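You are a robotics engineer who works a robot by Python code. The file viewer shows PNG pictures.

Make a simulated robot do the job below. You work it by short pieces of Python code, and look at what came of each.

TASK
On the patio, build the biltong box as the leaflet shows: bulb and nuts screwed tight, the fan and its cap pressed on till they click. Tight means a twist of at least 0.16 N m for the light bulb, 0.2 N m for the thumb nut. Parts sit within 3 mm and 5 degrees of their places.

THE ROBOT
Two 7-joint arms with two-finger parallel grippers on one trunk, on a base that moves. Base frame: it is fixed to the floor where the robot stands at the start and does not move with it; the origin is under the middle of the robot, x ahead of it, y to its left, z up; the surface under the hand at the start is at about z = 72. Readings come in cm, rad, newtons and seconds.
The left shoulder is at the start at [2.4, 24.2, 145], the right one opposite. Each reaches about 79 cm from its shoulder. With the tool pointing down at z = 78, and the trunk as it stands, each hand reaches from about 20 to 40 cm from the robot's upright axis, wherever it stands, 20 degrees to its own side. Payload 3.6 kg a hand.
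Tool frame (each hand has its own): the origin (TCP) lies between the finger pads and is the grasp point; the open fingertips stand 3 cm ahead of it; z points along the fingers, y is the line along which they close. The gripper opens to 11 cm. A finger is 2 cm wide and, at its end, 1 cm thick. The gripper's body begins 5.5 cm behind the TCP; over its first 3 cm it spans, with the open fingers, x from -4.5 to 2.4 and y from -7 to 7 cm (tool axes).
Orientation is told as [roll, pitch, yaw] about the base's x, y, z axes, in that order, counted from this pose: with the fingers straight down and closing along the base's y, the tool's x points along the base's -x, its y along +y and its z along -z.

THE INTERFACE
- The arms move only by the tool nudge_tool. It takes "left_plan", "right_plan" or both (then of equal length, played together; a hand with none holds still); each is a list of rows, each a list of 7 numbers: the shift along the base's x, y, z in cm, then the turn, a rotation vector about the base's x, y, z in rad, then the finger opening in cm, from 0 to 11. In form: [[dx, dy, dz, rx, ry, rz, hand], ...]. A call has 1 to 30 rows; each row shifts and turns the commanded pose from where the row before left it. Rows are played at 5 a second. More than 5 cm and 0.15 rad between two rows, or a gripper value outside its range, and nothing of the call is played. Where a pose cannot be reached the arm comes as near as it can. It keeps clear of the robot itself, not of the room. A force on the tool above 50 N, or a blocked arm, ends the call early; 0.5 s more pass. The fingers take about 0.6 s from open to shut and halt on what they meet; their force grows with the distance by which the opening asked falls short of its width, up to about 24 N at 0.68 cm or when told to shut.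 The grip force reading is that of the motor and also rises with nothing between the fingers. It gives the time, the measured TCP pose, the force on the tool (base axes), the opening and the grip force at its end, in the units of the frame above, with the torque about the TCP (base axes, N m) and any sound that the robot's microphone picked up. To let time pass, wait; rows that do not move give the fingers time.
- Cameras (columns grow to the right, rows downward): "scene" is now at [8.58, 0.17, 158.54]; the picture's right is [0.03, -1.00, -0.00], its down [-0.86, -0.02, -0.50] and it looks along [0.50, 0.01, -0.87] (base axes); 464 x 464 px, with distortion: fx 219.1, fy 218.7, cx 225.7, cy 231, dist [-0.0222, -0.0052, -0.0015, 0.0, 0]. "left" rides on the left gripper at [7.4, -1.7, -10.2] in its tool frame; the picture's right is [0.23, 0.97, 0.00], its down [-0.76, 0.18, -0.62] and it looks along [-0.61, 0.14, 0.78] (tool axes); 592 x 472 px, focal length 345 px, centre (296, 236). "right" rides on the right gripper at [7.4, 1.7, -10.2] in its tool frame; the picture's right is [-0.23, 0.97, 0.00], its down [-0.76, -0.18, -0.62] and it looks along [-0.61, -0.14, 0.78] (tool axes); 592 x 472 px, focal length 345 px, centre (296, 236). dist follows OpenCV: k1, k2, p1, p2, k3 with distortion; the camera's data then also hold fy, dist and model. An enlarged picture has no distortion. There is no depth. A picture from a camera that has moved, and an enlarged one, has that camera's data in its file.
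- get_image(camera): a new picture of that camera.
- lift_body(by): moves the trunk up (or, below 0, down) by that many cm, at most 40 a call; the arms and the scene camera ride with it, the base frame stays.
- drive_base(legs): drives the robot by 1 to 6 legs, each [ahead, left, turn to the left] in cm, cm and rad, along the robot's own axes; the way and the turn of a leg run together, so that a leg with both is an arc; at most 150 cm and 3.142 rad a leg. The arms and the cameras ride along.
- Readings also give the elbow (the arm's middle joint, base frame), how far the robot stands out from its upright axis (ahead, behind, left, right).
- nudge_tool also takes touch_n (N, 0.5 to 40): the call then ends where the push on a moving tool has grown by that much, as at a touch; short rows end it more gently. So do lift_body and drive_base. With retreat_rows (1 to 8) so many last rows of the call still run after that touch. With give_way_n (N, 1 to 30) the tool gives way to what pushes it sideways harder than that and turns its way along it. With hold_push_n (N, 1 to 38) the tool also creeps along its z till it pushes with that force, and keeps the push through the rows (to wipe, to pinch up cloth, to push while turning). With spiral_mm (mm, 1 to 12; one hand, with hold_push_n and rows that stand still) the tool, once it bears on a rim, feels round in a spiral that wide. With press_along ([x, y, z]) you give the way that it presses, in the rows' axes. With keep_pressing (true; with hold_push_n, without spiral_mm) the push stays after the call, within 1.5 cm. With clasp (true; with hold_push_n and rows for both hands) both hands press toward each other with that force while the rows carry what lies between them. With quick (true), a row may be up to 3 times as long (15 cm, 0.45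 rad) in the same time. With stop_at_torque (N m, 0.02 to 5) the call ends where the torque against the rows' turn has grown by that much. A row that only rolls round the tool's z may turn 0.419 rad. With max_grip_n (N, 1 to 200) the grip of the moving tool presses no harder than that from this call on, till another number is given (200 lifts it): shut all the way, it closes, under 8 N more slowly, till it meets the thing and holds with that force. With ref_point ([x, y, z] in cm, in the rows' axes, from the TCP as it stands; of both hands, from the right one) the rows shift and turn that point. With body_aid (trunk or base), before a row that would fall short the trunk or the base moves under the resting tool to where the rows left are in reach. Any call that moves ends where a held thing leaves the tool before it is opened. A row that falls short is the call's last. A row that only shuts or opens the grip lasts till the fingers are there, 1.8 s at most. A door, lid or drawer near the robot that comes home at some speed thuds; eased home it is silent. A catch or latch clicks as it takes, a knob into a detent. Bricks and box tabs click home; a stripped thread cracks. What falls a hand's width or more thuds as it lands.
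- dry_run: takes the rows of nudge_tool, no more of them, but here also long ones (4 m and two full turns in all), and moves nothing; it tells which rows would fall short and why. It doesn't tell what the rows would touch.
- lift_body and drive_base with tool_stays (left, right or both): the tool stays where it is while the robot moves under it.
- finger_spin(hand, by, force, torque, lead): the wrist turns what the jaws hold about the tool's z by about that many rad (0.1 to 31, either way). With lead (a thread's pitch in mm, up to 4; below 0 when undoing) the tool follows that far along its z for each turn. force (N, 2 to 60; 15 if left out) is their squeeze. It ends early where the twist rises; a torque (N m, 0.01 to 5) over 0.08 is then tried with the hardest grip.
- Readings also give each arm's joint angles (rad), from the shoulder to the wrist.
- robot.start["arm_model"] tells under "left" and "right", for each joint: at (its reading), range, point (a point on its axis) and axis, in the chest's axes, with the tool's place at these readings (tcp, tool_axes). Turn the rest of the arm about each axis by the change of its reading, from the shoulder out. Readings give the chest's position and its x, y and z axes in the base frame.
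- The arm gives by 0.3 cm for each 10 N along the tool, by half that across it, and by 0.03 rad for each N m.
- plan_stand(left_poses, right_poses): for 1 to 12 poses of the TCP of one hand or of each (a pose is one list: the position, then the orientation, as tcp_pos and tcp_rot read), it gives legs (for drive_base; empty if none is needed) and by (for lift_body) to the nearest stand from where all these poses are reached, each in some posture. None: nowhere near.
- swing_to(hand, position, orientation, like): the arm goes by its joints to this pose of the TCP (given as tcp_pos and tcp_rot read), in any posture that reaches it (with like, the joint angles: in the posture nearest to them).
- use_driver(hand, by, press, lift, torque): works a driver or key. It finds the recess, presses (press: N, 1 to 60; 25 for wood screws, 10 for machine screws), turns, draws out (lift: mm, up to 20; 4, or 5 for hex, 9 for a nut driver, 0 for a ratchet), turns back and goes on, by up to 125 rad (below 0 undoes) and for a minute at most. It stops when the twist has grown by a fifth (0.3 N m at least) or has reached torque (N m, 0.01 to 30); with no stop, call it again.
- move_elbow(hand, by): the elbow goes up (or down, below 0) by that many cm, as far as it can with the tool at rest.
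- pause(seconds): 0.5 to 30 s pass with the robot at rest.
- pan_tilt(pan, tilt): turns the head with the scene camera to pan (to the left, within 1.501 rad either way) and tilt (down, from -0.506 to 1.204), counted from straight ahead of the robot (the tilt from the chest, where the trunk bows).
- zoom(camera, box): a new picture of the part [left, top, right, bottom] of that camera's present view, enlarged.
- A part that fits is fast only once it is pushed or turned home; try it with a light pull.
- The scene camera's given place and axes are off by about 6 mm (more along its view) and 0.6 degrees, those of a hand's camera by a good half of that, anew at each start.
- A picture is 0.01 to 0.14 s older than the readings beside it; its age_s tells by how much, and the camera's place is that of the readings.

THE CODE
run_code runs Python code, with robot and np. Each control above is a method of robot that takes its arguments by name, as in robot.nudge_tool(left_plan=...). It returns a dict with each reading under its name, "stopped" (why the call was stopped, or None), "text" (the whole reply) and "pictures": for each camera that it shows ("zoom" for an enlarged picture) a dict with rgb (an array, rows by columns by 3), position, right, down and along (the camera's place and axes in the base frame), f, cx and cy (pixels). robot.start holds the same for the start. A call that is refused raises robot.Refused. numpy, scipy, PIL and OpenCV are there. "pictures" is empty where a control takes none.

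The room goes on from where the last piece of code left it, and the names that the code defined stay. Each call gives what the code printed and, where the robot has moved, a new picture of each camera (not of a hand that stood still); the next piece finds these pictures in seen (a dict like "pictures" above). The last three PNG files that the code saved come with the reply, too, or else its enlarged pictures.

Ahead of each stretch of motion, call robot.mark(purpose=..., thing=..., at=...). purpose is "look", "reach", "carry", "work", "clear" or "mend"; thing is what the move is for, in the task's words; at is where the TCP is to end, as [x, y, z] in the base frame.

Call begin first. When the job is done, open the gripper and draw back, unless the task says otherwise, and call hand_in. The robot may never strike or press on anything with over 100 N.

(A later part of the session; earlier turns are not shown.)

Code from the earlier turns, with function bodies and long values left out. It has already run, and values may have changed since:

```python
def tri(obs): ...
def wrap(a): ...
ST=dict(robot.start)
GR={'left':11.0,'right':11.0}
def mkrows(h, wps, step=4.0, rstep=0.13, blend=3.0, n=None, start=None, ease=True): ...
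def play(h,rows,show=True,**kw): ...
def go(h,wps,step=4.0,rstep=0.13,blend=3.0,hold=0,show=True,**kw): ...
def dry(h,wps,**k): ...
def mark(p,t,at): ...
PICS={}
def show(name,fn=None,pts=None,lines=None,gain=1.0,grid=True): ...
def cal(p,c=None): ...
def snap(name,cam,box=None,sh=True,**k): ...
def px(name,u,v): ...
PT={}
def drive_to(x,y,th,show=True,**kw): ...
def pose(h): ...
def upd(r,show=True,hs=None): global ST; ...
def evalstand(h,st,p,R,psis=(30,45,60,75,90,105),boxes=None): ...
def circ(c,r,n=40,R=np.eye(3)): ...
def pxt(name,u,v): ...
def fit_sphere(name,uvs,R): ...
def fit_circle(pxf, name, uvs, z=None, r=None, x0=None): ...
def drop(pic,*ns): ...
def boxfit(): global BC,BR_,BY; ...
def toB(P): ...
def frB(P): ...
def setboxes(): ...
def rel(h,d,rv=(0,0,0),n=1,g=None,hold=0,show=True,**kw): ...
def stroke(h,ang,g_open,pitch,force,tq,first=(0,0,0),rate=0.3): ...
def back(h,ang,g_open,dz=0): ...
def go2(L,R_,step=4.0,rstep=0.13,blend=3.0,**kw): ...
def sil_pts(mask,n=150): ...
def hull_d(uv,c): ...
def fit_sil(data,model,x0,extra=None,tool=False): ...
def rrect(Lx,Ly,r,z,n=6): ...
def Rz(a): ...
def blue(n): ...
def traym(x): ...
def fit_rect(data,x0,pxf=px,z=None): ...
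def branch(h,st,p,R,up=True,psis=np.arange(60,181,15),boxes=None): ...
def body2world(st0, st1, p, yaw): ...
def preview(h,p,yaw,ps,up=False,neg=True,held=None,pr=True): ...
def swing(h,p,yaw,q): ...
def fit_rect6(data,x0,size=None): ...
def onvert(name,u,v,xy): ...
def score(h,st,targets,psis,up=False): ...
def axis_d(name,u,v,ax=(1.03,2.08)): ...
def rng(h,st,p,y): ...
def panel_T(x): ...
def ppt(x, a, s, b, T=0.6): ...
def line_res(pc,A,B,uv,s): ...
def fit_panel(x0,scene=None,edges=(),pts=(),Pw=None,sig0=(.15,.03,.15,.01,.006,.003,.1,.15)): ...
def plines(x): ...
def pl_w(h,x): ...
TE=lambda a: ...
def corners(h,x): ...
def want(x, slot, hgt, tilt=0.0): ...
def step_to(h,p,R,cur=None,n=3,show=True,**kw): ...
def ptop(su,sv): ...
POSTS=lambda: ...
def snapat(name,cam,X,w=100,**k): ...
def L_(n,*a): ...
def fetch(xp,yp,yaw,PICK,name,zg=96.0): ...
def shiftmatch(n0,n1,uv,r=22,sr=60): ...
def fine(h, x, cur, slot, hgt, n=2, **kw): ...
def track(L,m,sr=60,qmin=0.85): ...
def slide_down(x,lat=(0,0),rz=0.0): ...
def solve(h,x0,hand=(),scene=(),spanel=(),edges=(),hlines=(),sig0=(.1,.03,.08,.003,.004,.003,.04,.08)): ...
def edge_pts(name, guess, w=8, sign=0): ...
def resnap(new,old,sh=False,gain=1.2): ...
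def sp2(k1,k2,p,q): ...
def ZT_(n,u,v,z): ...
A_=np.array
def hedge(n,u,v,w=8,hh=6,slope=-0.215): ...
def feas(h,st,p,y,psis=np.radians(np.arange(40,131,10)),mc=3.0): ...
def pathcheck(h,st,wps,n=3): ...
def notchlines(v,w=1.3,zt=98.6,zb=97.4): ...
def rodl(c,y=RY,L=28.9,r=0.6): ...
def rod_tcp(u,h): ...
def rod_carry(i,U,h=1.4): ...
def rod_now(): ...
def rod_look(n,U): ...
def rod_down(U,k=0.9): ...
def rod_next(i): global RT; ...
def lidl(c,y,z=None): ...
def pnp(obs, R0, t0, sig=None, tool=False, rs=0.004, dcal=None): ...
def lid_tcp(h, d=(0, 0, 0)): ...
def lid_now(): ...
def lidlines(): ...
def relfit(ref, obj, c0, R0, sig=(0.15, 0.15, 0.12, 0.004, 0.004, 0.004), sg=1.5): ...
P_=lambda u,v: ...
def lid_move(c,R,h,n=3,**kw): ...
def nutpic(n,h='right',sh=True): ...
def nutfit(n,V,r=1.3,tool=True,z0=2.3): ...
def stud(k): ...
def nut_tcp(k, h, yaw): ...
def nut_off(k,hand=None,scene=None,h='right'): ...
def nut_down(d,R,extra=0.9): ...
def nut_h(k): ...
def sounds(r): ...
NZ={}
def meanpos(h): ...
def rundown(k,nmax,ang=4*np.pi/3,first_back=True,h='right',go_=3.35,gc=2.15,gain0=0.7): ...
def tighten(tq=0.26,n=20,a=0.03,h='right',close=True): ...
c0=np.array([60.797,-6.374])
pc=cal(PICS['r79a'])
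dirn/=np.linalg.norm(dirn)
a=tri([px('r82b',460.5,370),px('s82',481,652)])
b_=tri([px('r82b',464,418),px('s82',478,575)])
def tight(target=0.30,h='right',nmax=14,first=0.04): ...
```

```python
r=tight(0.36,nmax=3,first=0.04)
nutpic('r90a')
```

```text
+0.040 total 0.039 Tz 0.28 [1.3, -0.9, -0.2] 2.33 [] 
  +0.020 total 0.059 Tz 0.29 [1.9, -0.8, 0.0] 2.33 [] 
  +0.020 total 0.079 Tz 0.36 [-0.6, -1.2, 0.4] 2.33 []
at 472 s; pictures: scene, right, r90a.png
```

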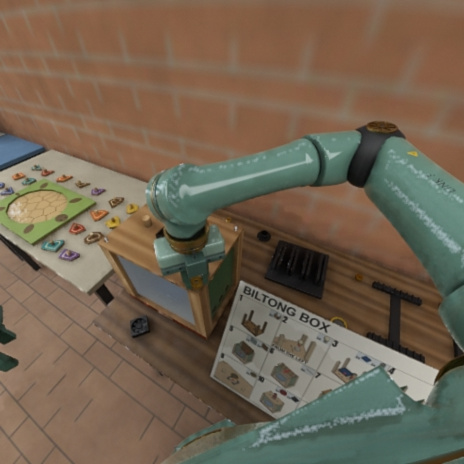

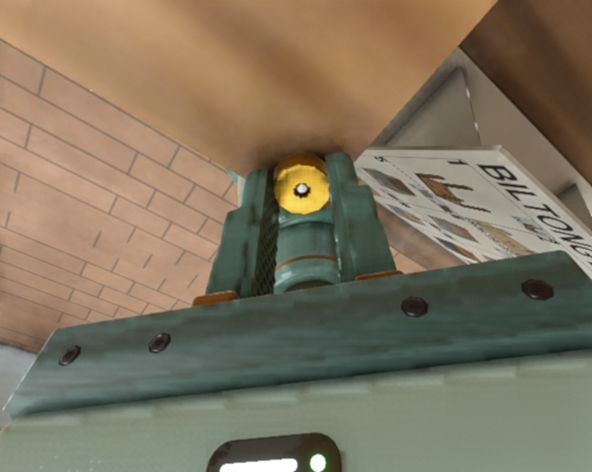

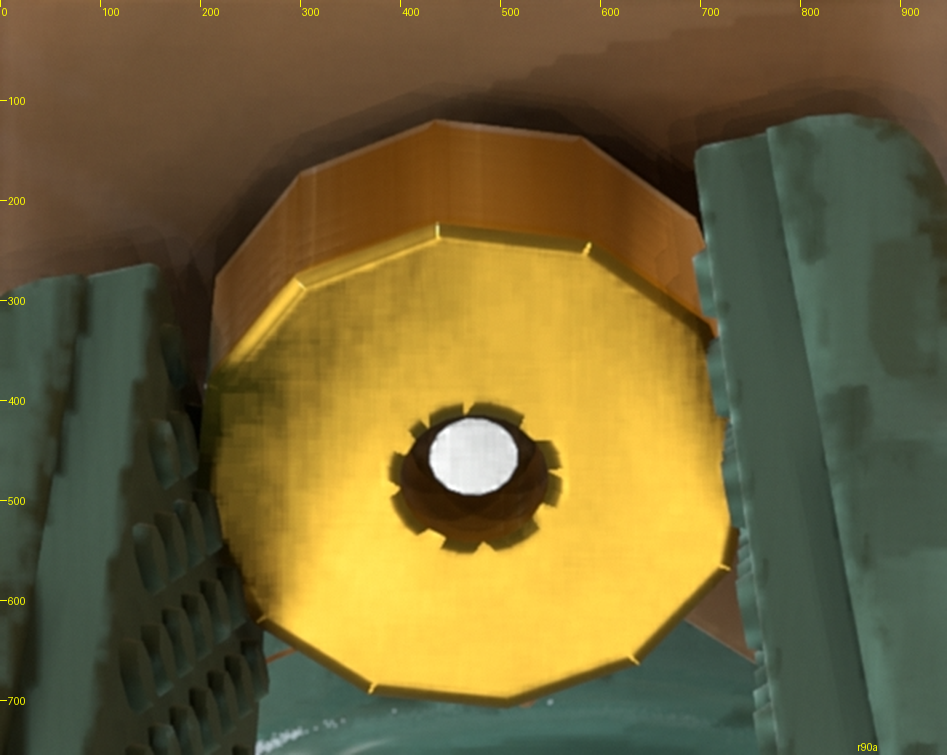

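```python
p,R=pose('right')
mark('clear','thumb nut',p+[0,0,5])
play('right',[[0,0,0,0,0,0,3.8]],show=False)
NC=PT['nutC'].copy(); mark('reach','thumb nut',[NC[0],NC[1],75.6])
r=go('right',[(p+[0,0,5],None,3.8),([56,8,109],3.0,3.8),([72,-10,102],2.0,3.8),([NC[0]-1,NC[1],91],1.5,3.8)])
assert not r['stopped']
print(np.round(ST['right_elbow']))
```

```text
right joints allow a turn about the tool's z of: [3.491, -2.443]
right [ 80.42 -21.92  91.  ] rot [-0.004  0.006  1.493] (read [80.29, -21.9, 90.98] ) F [0.1, 0.8, 1.2] T [0.01, 0.0, -0.01] gap 3.83 gf 0.1 
   q [1.527, 1.459, -1.925, 1.297, 2.051, -1.285, -0.527] elbow [57.37, -34.24, 122.93] psi [109, (9.4, 'wall')]
   t 478.2 base [10.15, -3.77, 0.799] chest [12.57, -1.4, 125.05]
[ 57. -34. 123.]
at 478 s; pictures: scene, right
```

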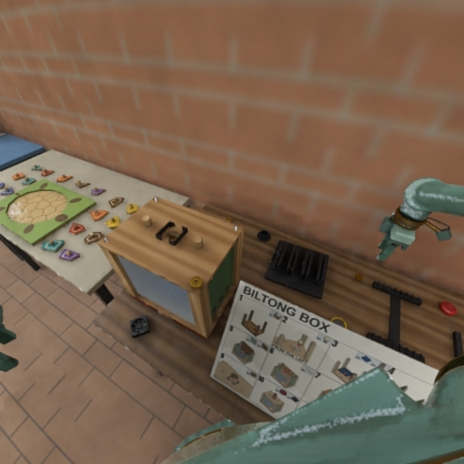

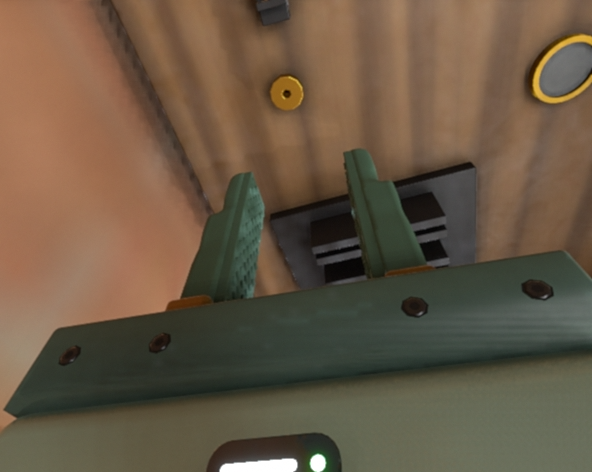

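```python
snap('r91m','right',[492,20,592,120],sh=False)
upd(robot.lift_body(by=-8),hs=['right'])
r=go('right',[([NC[0],NC[1],78.0],1.5,3.8)],step=2.5)
snapat('r92a','right',NC,100)
```

```text
right [ 80.38 -21.85  83.05] rot [-0.003  0.005  1.494] (read [80.3, -21.85, 83.03] ) F [0.5, -0.3, 1.0] T [-0.03, 0.01, 0.0] gap 3.83 gf 0.1 
   q [0.915, 1.536, -1.208, 1.386, 1.995, -1.316, -0.496] elbow [57.53, -34.48, 114.35] psi [103, (9.2, 'leaf1')]
   t 479.7 base [10.15, -3.77, 0.799] chest [14.22, 0.36, 116.93]
right joints allow a turn about the tool's z of: [3.491, -2.269]
right [ 81.43 -21.7   77.68] rot [0.003 0.001 1.505] (read [81.38, -21.68, 77.97] ) F [-0.2, -0.5, -0.5] T [0.04, 0.01, -0.03] gap 3.83 gf 0.1 
   q [0.86, 1.407, -1.223, 1.206, 1.979, -1.222, -0.62] elbow [58.52, -32.46, 111.4] psi [104, (7.2, 'leaf1')]
   t 481.0 base [10.15, -3.77, 0.799] chest [14.31, 0.21, 116.87]
at 481 s; pictures: scene, right, left, r92a.png
```

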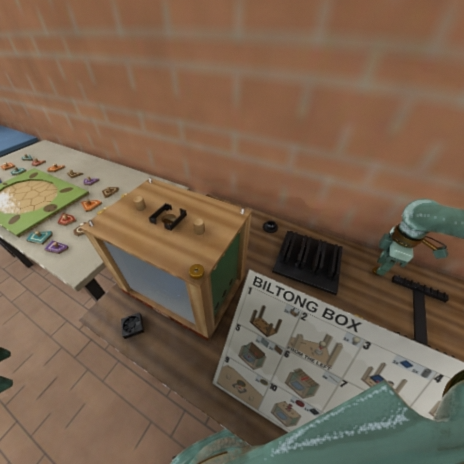

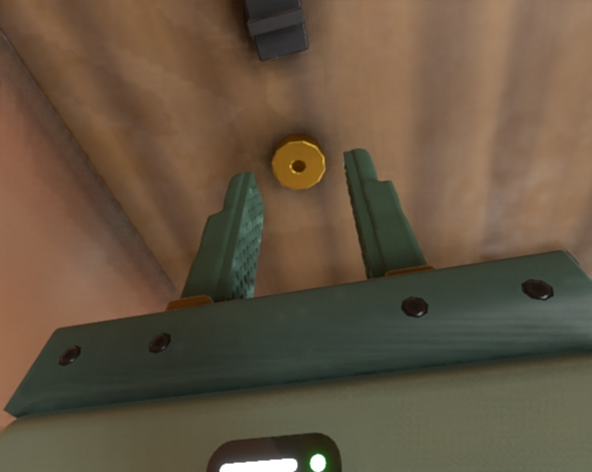

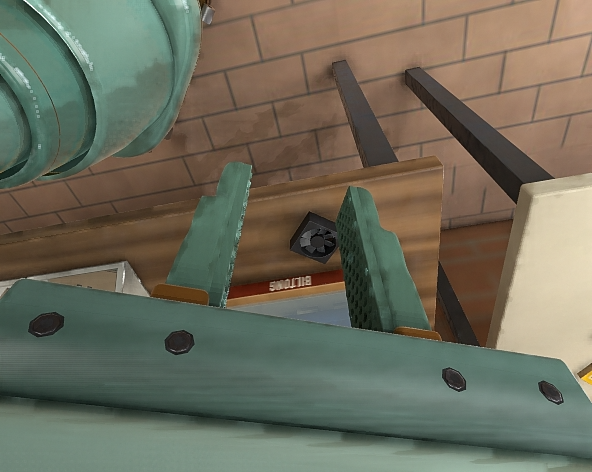

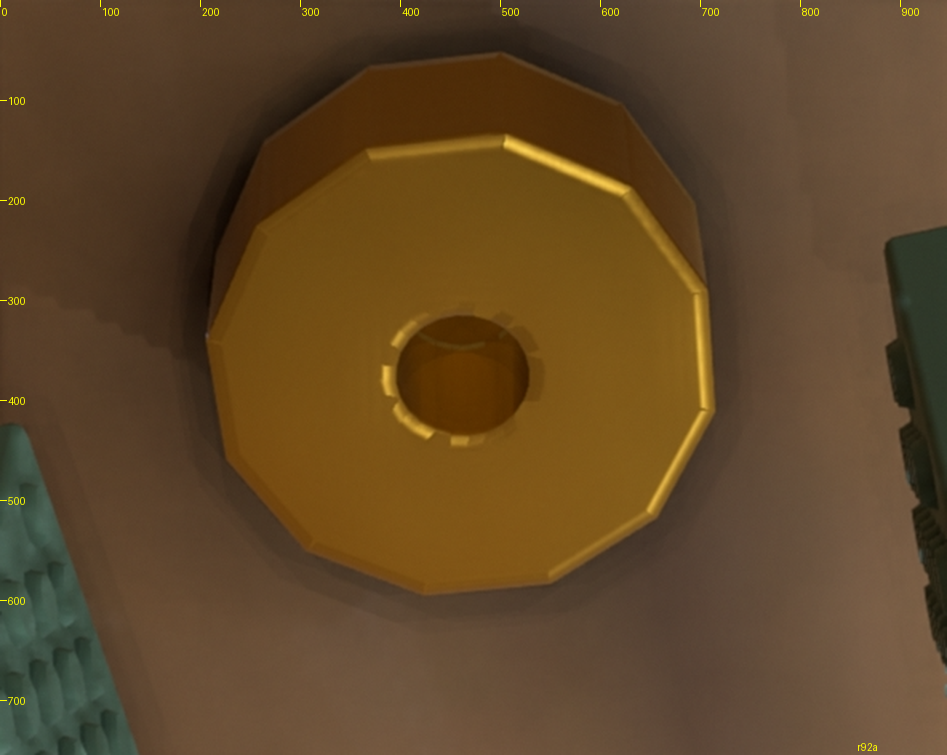

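```python
def nut_grip(xt,zt=2.1,h='right'):
    p,R=pose(h); d=R@np.array([xt[0],xt[1],xt[2]-zt]); print('move',np.round(d,3))
    r=play(h,[[d[0]/2,d[1]/2,d[2]*0.35,0,0,0,3.7]]*2+[[0,0,d[2]*0.15,0,0,0,3.5]]*2,touch_n=4,show=False)
    assert not r['stopped'],r['stopped']
    return play(h,[[0,0,0,0,0,0,0]]*2)
xt=nutfit('r92a',[(505,134),(631,186),(707,289),(715,411),(657,516),(551,583),(427,595),(306,551),(226,459),(207,336),(258,227),(367,149)],z0=4.4)
r=nut_grip(xt); nutpic('r93a')
```

```text
nut [-0.042 -0.131  4.491 -0.144] rms 1.18
move [ 0.127  0.031 -2.391]
right joints allow a turn about the tool's z of: [3.665, -2.269]
right [ 81.53 -21.76  75.47] rot [-0.003 -0.004  1.503] (read [81.44, -21.64, 75.57] ) F [0.2, -0.6, 0.0] T [0.0, 0.01, 0.02] gap 2.49 gf 23.9 
   q [0.831, 1.356, -1.229, 1.143, 1.967, -1.168, -0.66] elbow [59.23, -31.87, 109.6] psi [105, (6.3, 'leaf1')]
   t 483.4 base [10.15, -3.77, 0.799] chest [14.29, 0.2, 116.88]
at 483 s; pictures: scene, right, r93a.png
```

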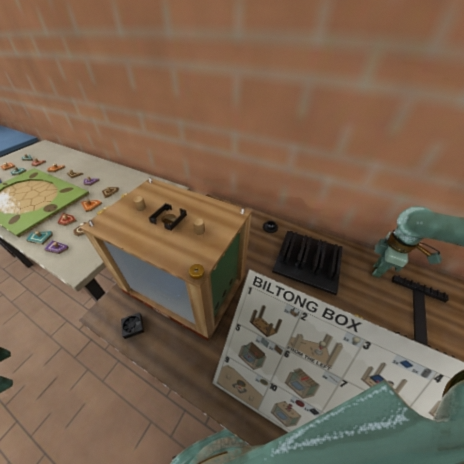

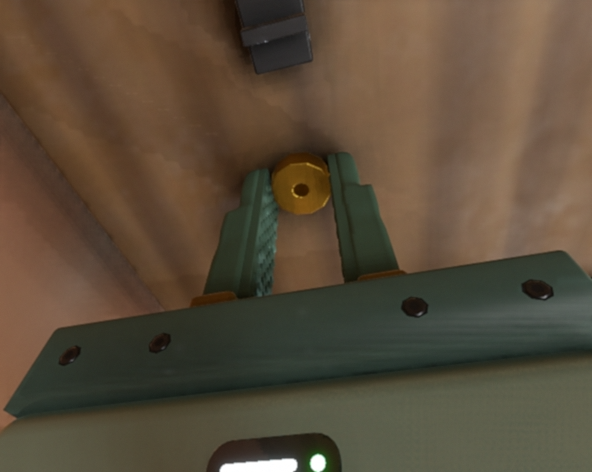

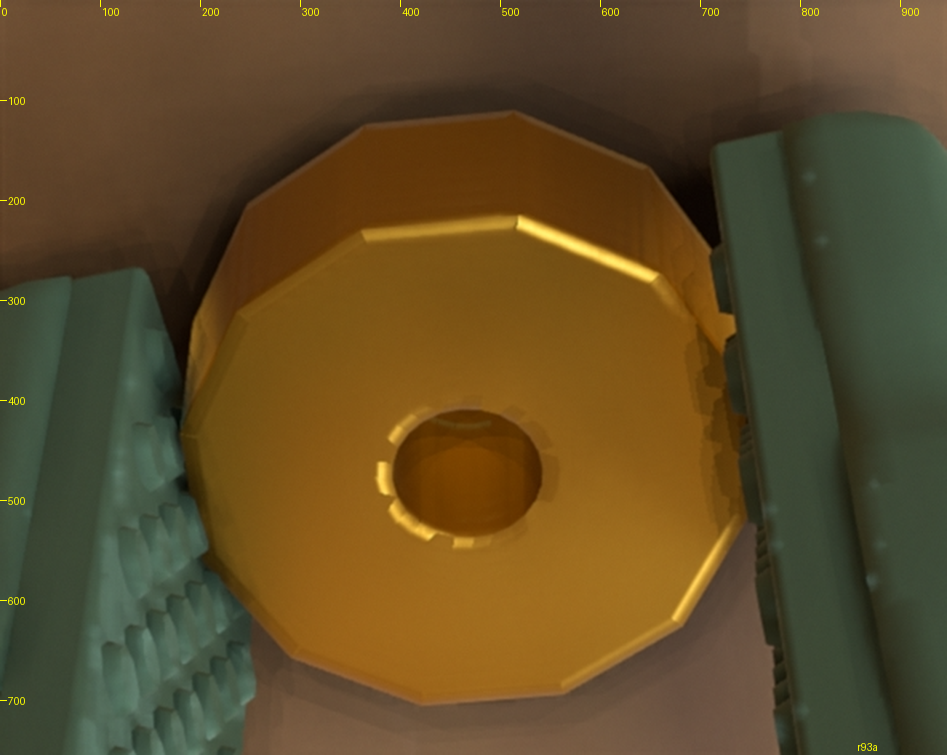

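```python
NT=nutfit('r93a',[(518,214),(660,274),(682,626),(563,694),(422,705),(294,657),(239,312),(362,231)])
Y0=4.3; K='BR'
p,_=pose('right'); W=[(p+[0,0,6],1.5,0),([76,-14,97],2.0,0),([66,6,109],3.3,0),(nut_tcp(K,5.2,Y0),Y0-0.15,0),(nut_tcp(K,3.8,Y0),Y0,0)]
rows,_=mkrows('right',W); print(len(rows),robot.dry_run(right_plan=rows[:30])['text'])
mark('carry','thumb nut',nut_tcp(K,-0.4,Y0))
r=go('right',W)
snap('r94b','right',[232,80,372,192]); snapat('s94','scene',stud(K)+[0,0,2],45)
```

```text
nut [-0.008 -0.012  2.237 -0.137] rms 0.81
26 every row is in reach
right joints allow a turn about the tool's z of: [5.411, -1.745]
right [ 59.97  18.49 107.68] rot [-0.001  0.005 -1.984] (read [59.77, 18.5, 107.75] ) F [0.0, 0.2, -0.4] T [0.0, 0.02, 0.0] gap 2.49 gf 23.9 
   q [1.749, 0.679, -1.269, 1.689, 2.524, -2.391, -1.581] elbow [63.53, -8.8, 118.17] psi [79, (11.0, 'leaf1')]
   t 488.9 base [10.15, -3.77, 0.799] chest [14.22, 0.3, 117.01]
at 489 s; pictures: scene, right, r94b.png, s94.png
```

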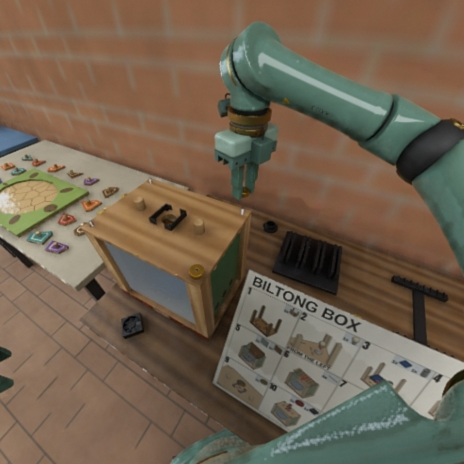

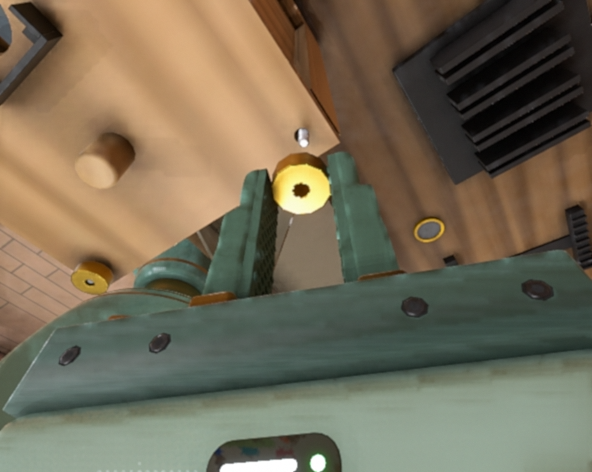

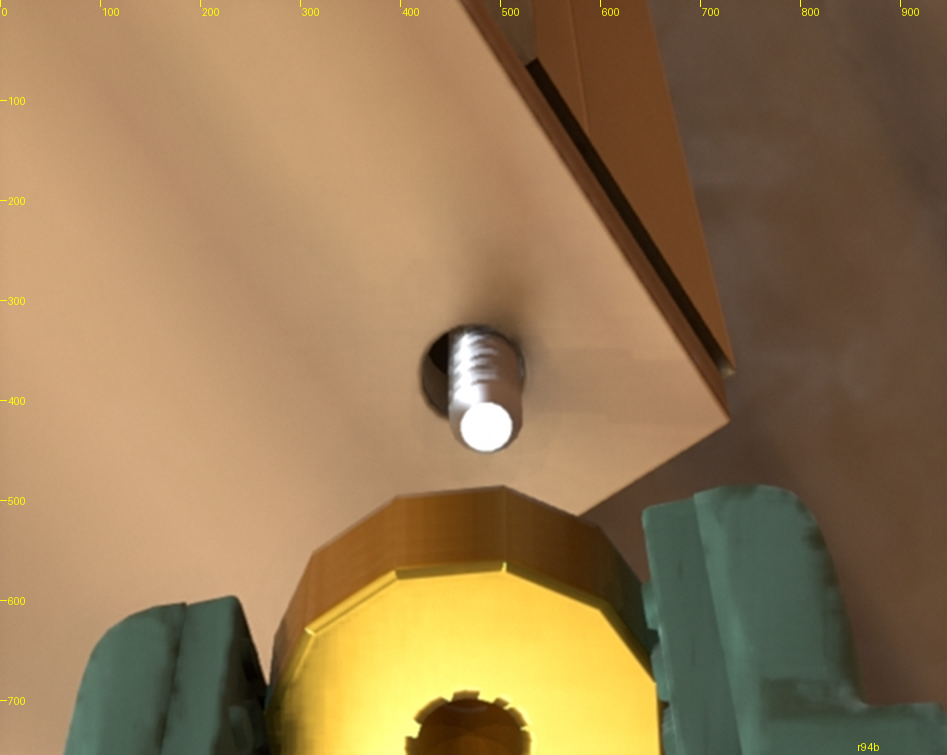

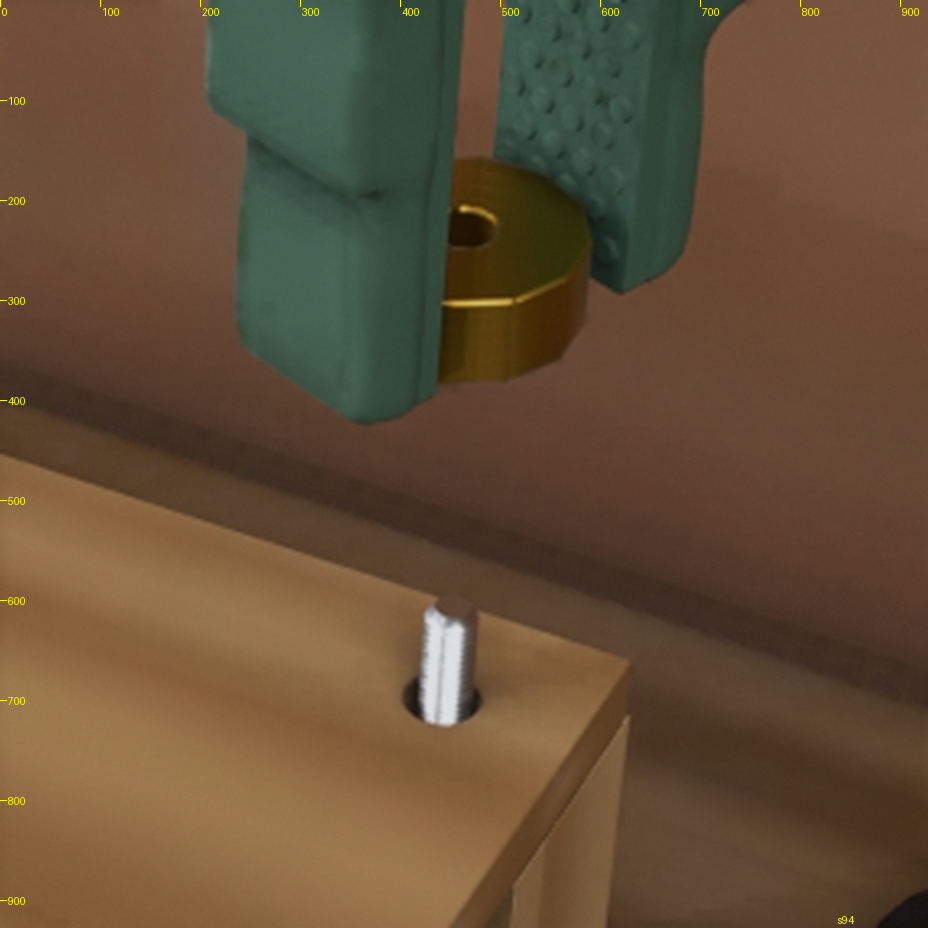

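```python
def nut_down(d,R,extra=0.75):
    rv=np.cross(R[:,2],[0,0,-1.])*0.5; dd=-d-np.cross(rv,R@[0,0,3.2]); H=d[2]
    rows=[[float(dd[0])/3,float(dd[1])/3,-(H-0.75)/3,float(rv[0])/3,float(rv[1])/3,0,0]]*3+[[0,0,-0.13,0,0,0,0]]*int((0.75+extra)/0.13)
    return play('right',rows,touch_n=3)
d,R=nut_off(K,('r94b',A_([486,427])),('s94',A_([454,608]),A_([465,229])))
assert np.abs(d[:2]).max()<0.4
r=nut_down(d,R); print(nut_h(K))
nutpic('r95a'); snapat('s95','scene',stud(K)+[0,0,2],45)
```

```text
nut underside - tip [-0.091  0.154  3.907] sd [0.022 0.021 0.031] res [-0.2  0.4 -0.2 -0.4  0.2  0.4] tilt [0.001 0.005]
STOPPED: stopped in row 14 (right hand): the force on the tool changed by as much as was asked; the commanded pose now lies on the row's line, as far along as the tool got
right joints allow a turn about the tool's z of: [5.411, -1.745] | stopped in row 14 (right hand): the force on the tool changed by as much as was asked; the commanded pose now lies on the row's line, as far along as the tool got
right [ 59.95  18.35 103.56] rot [ 0.002 -0.003 -1.988] (read [60.03, 18.43, 103.49] ) F [-1.2, -2.0, 1.2] T [0.01, 0.07, 0.04] gap 2.46 gf 24.4 
   q [1.632, 0.688, -1.243, 1.719, 2.396, -2.34, -1.618] elbow [63.67, -9.12, 114.8] psi [77, (9.8, 'leaf1')]
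   t 493.0 base [10.15, -3.77, 0.799] chest [14.17, 0.27, 117.02]
[ 0.04  -0.064 -0.558]
at 493 s; pictures: scene, right, r95a.png, s95.png
```

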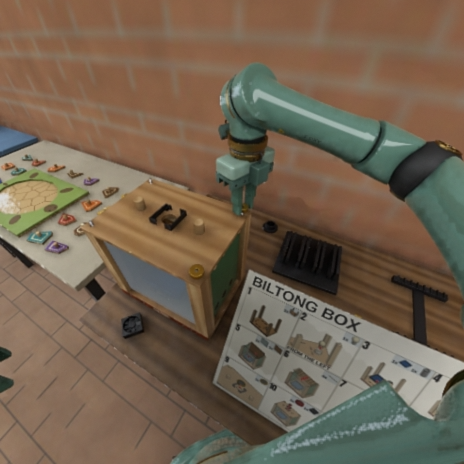

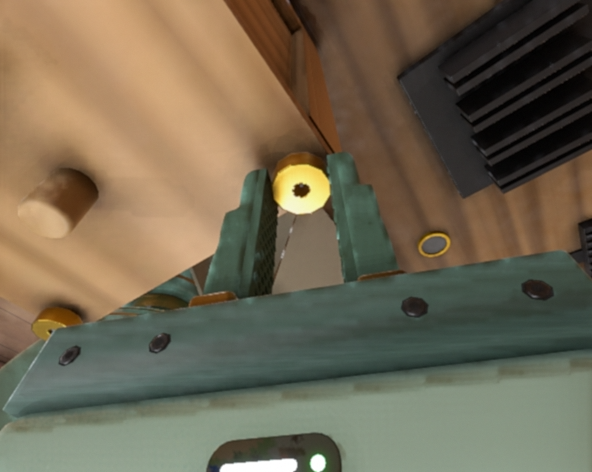

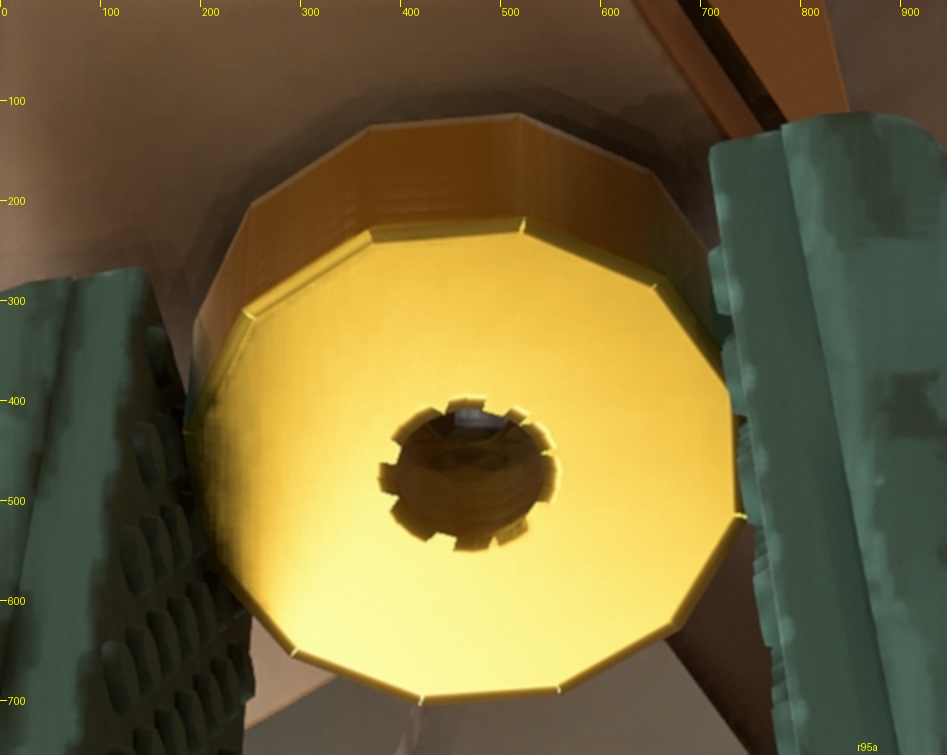

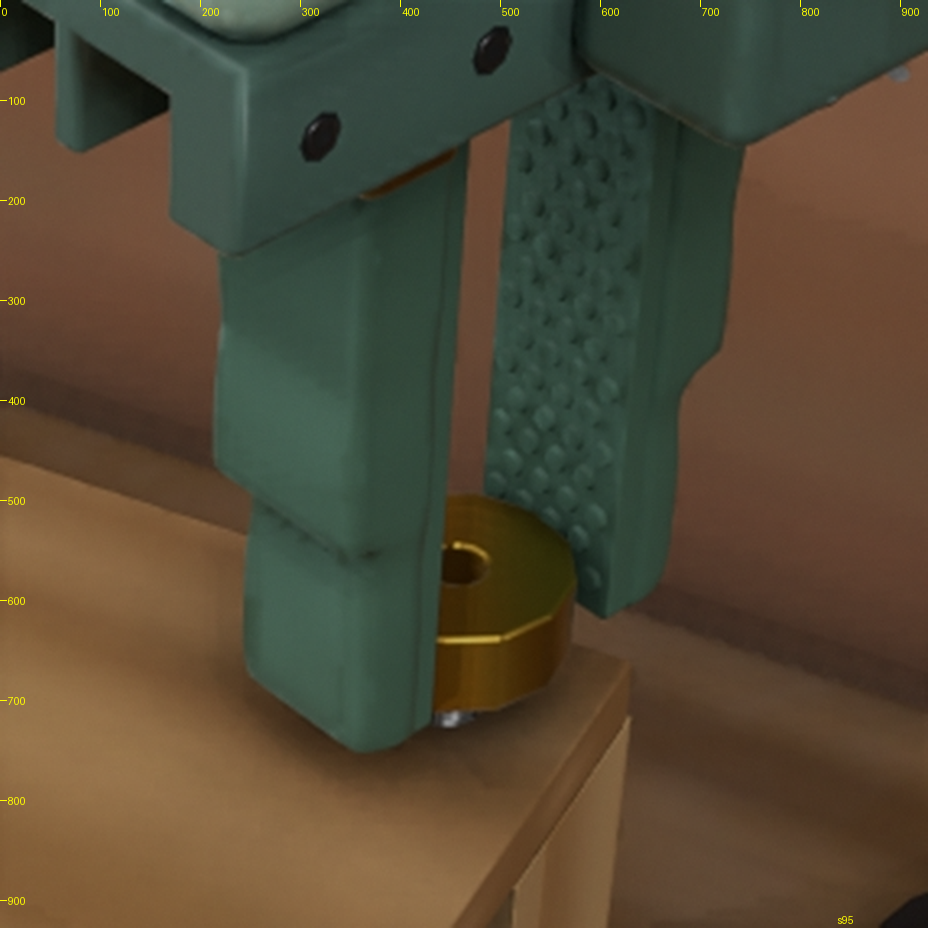

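```python
def nut_start(k,n=12):
    mark('work','thumb nut',stud(k)+[0,0,2.5]); F=ST['right_wrist_force']
    r=play('right',[[F[0]*0.012,F[1]*0.012,0,0,0,-0.15,0]]+[[0,0,0,0,0,-0.33,0]]*n,hold_push_n=3,stop_at_torque=0.15)
    NZ[k]=stud(k)[2]+0.62-0.1*(0.15+0.33*n)/(2*np.pi); return r
def tight(target=0.33,h='right',nmax=8,first=0.14):
    y0=ST[h+'_tcp_rot'][2]; a=first
    for i in range(nmax):
        n=max(2,int(np.ceil(a/0.04)))
        r=play(h,([[0,0,0,0,0,0,0]] if GR[h]>0 else [])+[[0,0,0,0,0,-a/n,0]]*n,show=False); T=r[h+'_ft_torque'][2]
        print('  +%.3f total %.3f Tz %.2f'%(a,wrap(y0-r[h+'_tcp_rot'][2]),T),r[h+'_wrist_force'],r[h+'_finger_gap'],sounds(r),r['stopped'] or '')
        if T>=target-0.02 or r['stopped']: break
        a=float(np.clip((target-T)*0.9,0.04,0.16))
    return r
r=nut_start(K); assert not r['stopped']
nutpic('r96a',sh=False)
r=rundown(K,7)
nutpic('r96b'); snapat('s96','scene',stud(K)+[0,0,2],45)
```

```text
right joints allow a turn about the tool's z of: [1.222, -5.76]
right [ 60.07  18.51 103.37] rot [ 0.003 -0.001  0.185] (read [60.05, 18.44, 103.51] ) F [0.4, 2.2, 3.7] T [0.14, -0.01, 0.01] gap 2.45 gf 23.8 
   q [2.251, 0.641, -2.105, 1.724, 2.417, -1.573, 2.002] elbow [61.45, -9.97, 128.6] psi [116, (12.9, 'leaf1')]
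   t 496.1 base [10.15, -3.77, 0.799] chest [14.19, 0.32, 117.05]
0 502.8 [ 0.08  0.04 -0.24] top-tip 0.49 yaw -1.91>0.19 F [2.5, 1.0, -0.8] Tz -0.01 2.37 7.4 q7 1.997 ez 128.62 [] 
1 508.8 [ 0.12  0.08 -0.08] top-tip 0.42 yaw -1.91>0.18 F [4.3, 1.7, -0.1] Tz 0.05 2.35 8.1 q7 2.0 ez 128.71 [] 
2 515.2 [ 0.06  0.06 -0.17] top-tip 0.35 yaw -1.91>0.18 F [3.3, 1.1, -0.2] Tz 0.04 2.38 8.7 q7 2.002 ez 128.99 [] 
3 521.4 [ 0.05  0.06 -0.11] top-tip 0.29 yaw -1.91>0.18 F [2.2, 0.5, 0.1] Tz 0.04 2.37 8.7 q7 2.002 ez 128.73 [] 
4 527.6 [ 0.12  0.02 -0.03] top-tip 0.22 yaw -1.91>0.18 F [2.8, 1.0, 0.4] Tz 0.01 2.39 8.5 q7 2.002 ez 128.58 [] 
5 532.6 [-0.19  0.12  0.03] top-tip 0.20 yaw -1.90>2.81 F [-0.8, 0.3, 1.3] Tz -0.08 2.4 8.7 q7 -0.34 ez 120.38 [] stopped in row 6 (right hand): the torque grew by the amount asked; the commanded pose is now the measured one
at 533 s; pictures: scene, right, r96b.png, s96.png
```

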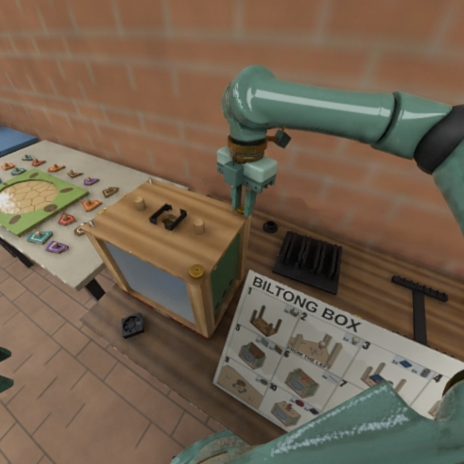

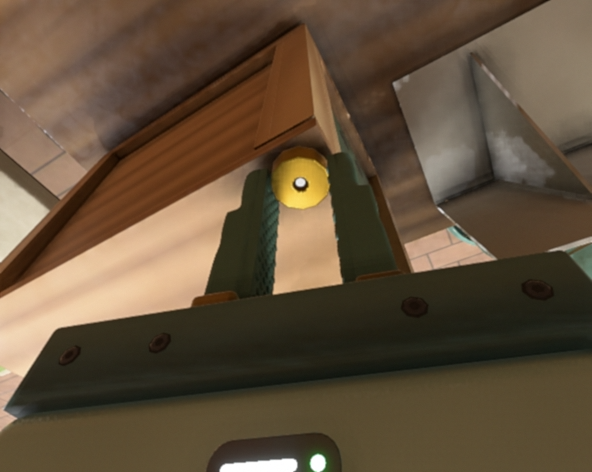

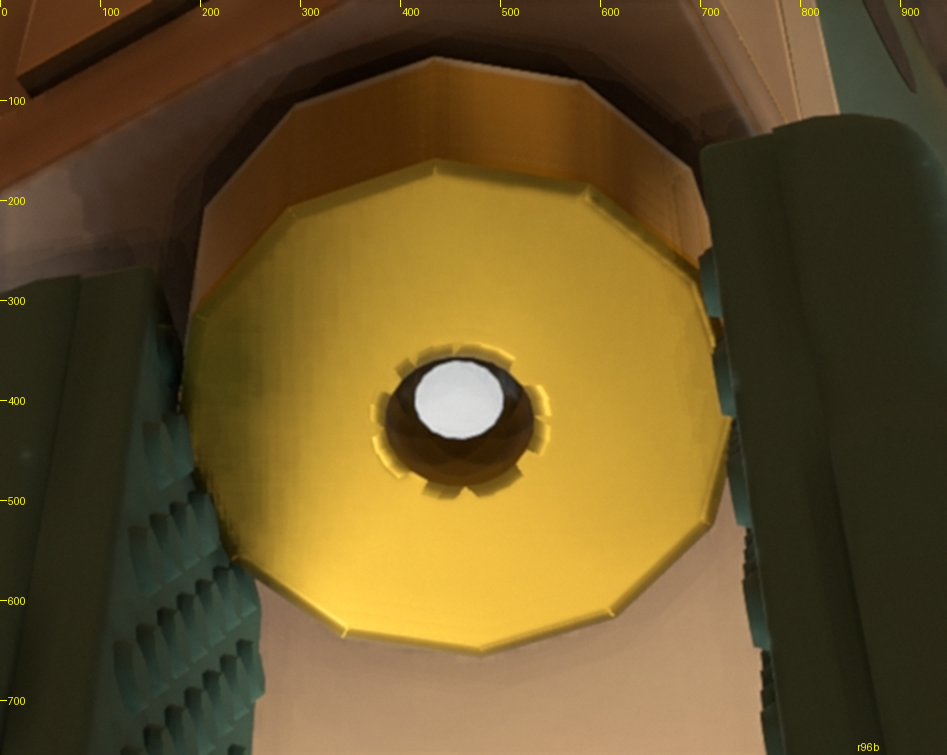

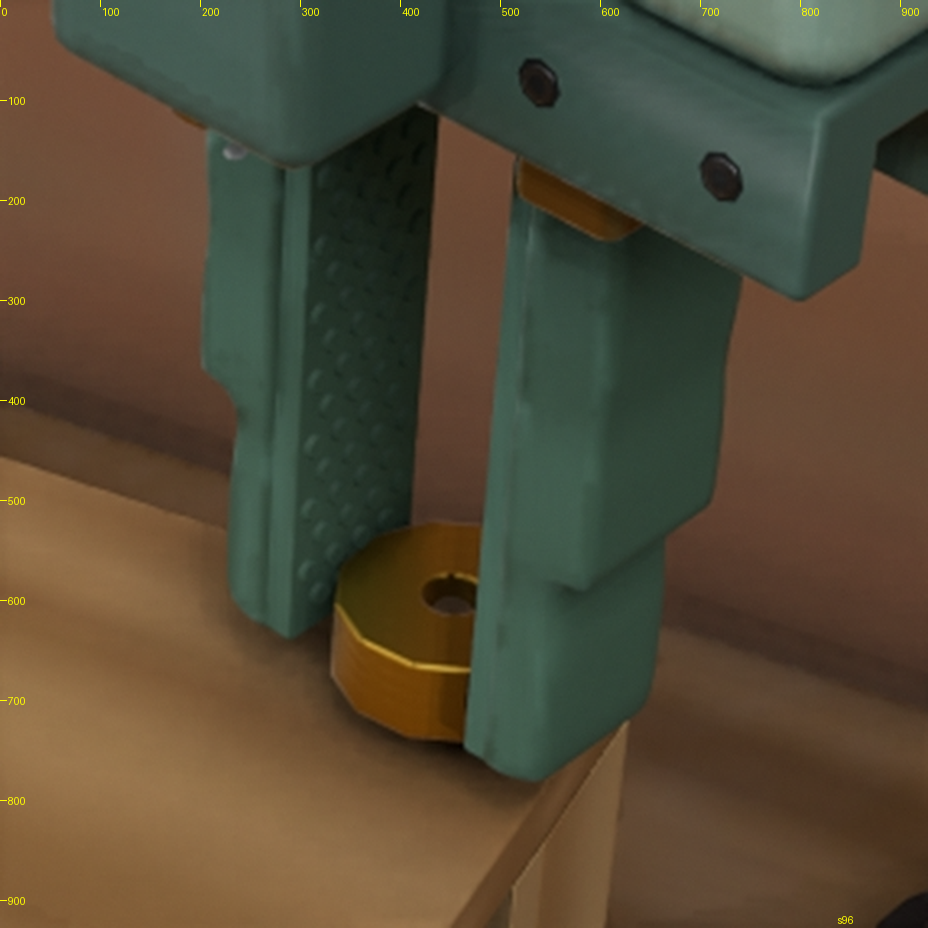

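```python
r=tight(); nutpic('r97a')
```

```text
+0.140 total 0.120 Tz 0.25 [-2.8, 1.4, 0.6] 2.36 [] 
  +0.072 total 0.192 Tz 0.31 [0.8, 3.1, 2.2] 2.36 []
at 534 s; pictures: scene, right, r97a.png
```

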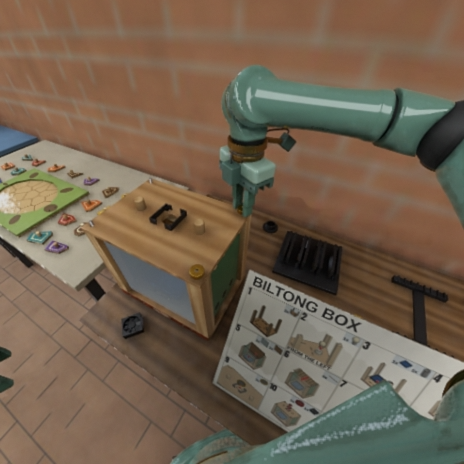

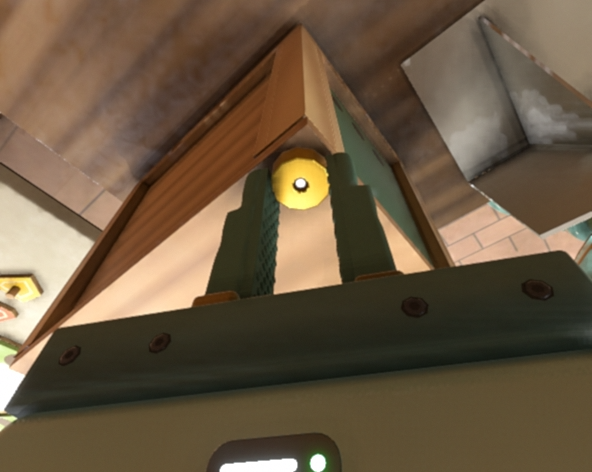

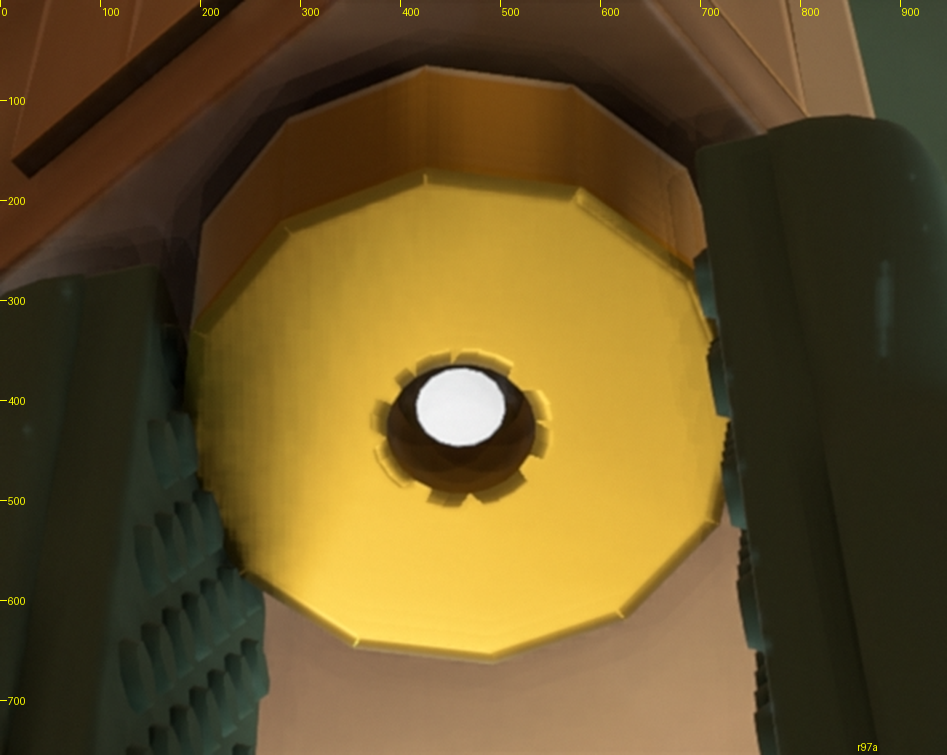

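```python
p,R=pose('right')
mark('clear','thumb nut',p+[0,0,5])
play('right',[[0,0,0,0,0,0,3.8]],show=False)
ND=PT['nutD'].copy(); mark('reach','thumb nut',[ND[0],ND[1],75.5]); SD=(7.5,-44,0.9)
rng('right',SD+(-28,),[ND[0],ND[1],75.5],1.2)
pp,yy=body2world(ST['robot x, y, heading'],SD,[ND[0]-1,ND[1],90],1.2); print(pp,yy)
r=go('right',[(p+[0,0,5],None,3.8),([68,2,108],2.1,3.8),([75,-20,100],1.5,3.8),(pp,yy,3.8)])
assert not r['stopped'] and r['right_elbow'][2]>109
drive_to(*SD)
```

```text
(7.5, -44, 0.9, -28) [ 80. -70.  76.] y 1.2 d 56 down 20-130 [-0.2, 1.2, 0.2, 1.0, 1.8, -1.4, -0.6] | up -
[ 78.262 -36.427  90.   ] 1.0990000000000002
right joints allow a turn about the tool's z of: [3.316, -2.793]
right [ 78.15 -36.45  89.85] rot [0.004 0.002 1.096] (read [78.2, -36.48, 90.04] ) F [0.7, -0.4, 0.4] T [0.03, 0.0, 0.01] gap 3.84 gf 0.0 
   q [2.136, 1.909, -2.026, 1.347, 2.011, -1.772, -0.278] elbow [49.52, -41.13, 112.15] psi [80, (7.8, 'leaf1')]
   t 540.4 base [10.15, -3.77, 0.799] chest [14.43, 0.29, 116.86]
left [ 8.53  0.34 96.01] rot [-0.001 -0.001 -0.397] (read [8.65, 0.61, 95.87] ) F [-0.2, -0.1, -0.5] T [0.02, 0.0, -0.03] gap 3.96 gf 0.1 
   q [1.459, 1.199, -1.326, 2.384, 2.152, -1.997, 0.545] elbow [-19.77, 5.83, 113.31] psi [84, (30.1, 'leaf2')]
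right [ 78.14 -69.92  89.88] rot [0.004 0.002 1.19 ] (read [77.99, -69.76, 89.88] ) F [-0.8, 0.1, -0.6] T [-0.02, 0.0, 0.0] gap 3.84 gf 0.1 
   q [2.136, 1.911, -2.026, 1.347, 2.011, -1.772, -0.278] elbow [50.23, -77.51, 112.0] psi [80, (11.3, 'wall')]
   t 543.9 base [7.17, -43.92, 0.893] chest [11.12, -39.28, 116.81]
at 544 s; pictures: scene, right, left
```

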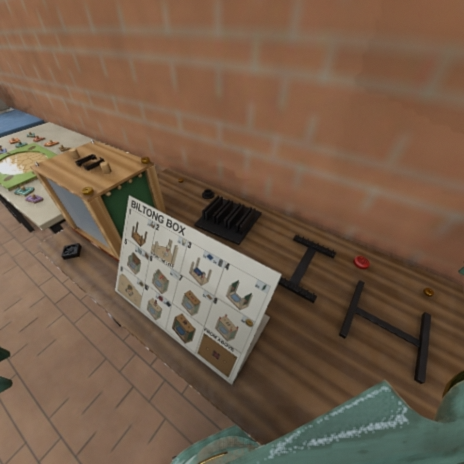

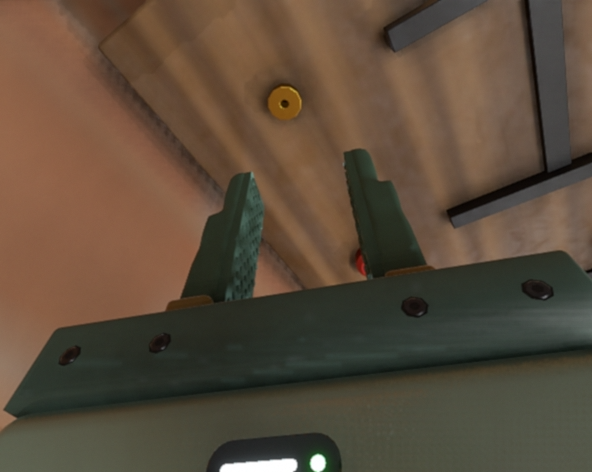

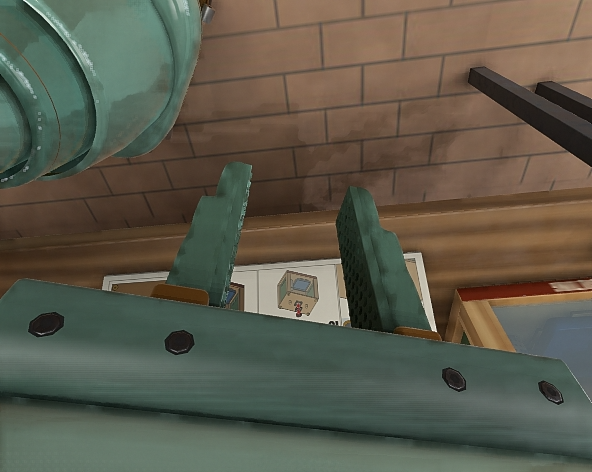

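```python
snapat('s98cap','scene',PT['cap'],30,sh=False)
dry('right',[([ND[0],ND[1],78.0],1.2,3.8),([ND[0],ND[1],75.3],1.2,3.8)])
r=go('right',[([ND[0],ND[1],83.0],1.2,3.8),([ND[0],ND[1],78.0],1.2,3.8)],step=3)
snapat('r98a','right',ND,100); show('s98cap')
```

```text
6 rows: every row is in reach
right joints allow a turn about the tool's z of: [3.665, -2.269]
right [ 79.45 -69.57  77.96] rot [ 0.    -0.004  1.199] (read [79.38, -69.46, 78.11] ) F [0.0, 0.0, -0.4] T [0.04, 0.02, 0.02] gap 3.84 gf 0.0 
   q [1.927, 1.583, -2.581, 1.054, 2.335, -1.026, -0.744] elbow [56.18, -71.5, 114.57] psi [124, (10.2, 'wall')]
   t 545.5 base [7.17, -43.89, 0.893] chest [10.87, -39.2, 116.98]
at 546 s; pictures: scene, right, r98a.png, s98cap.png
```

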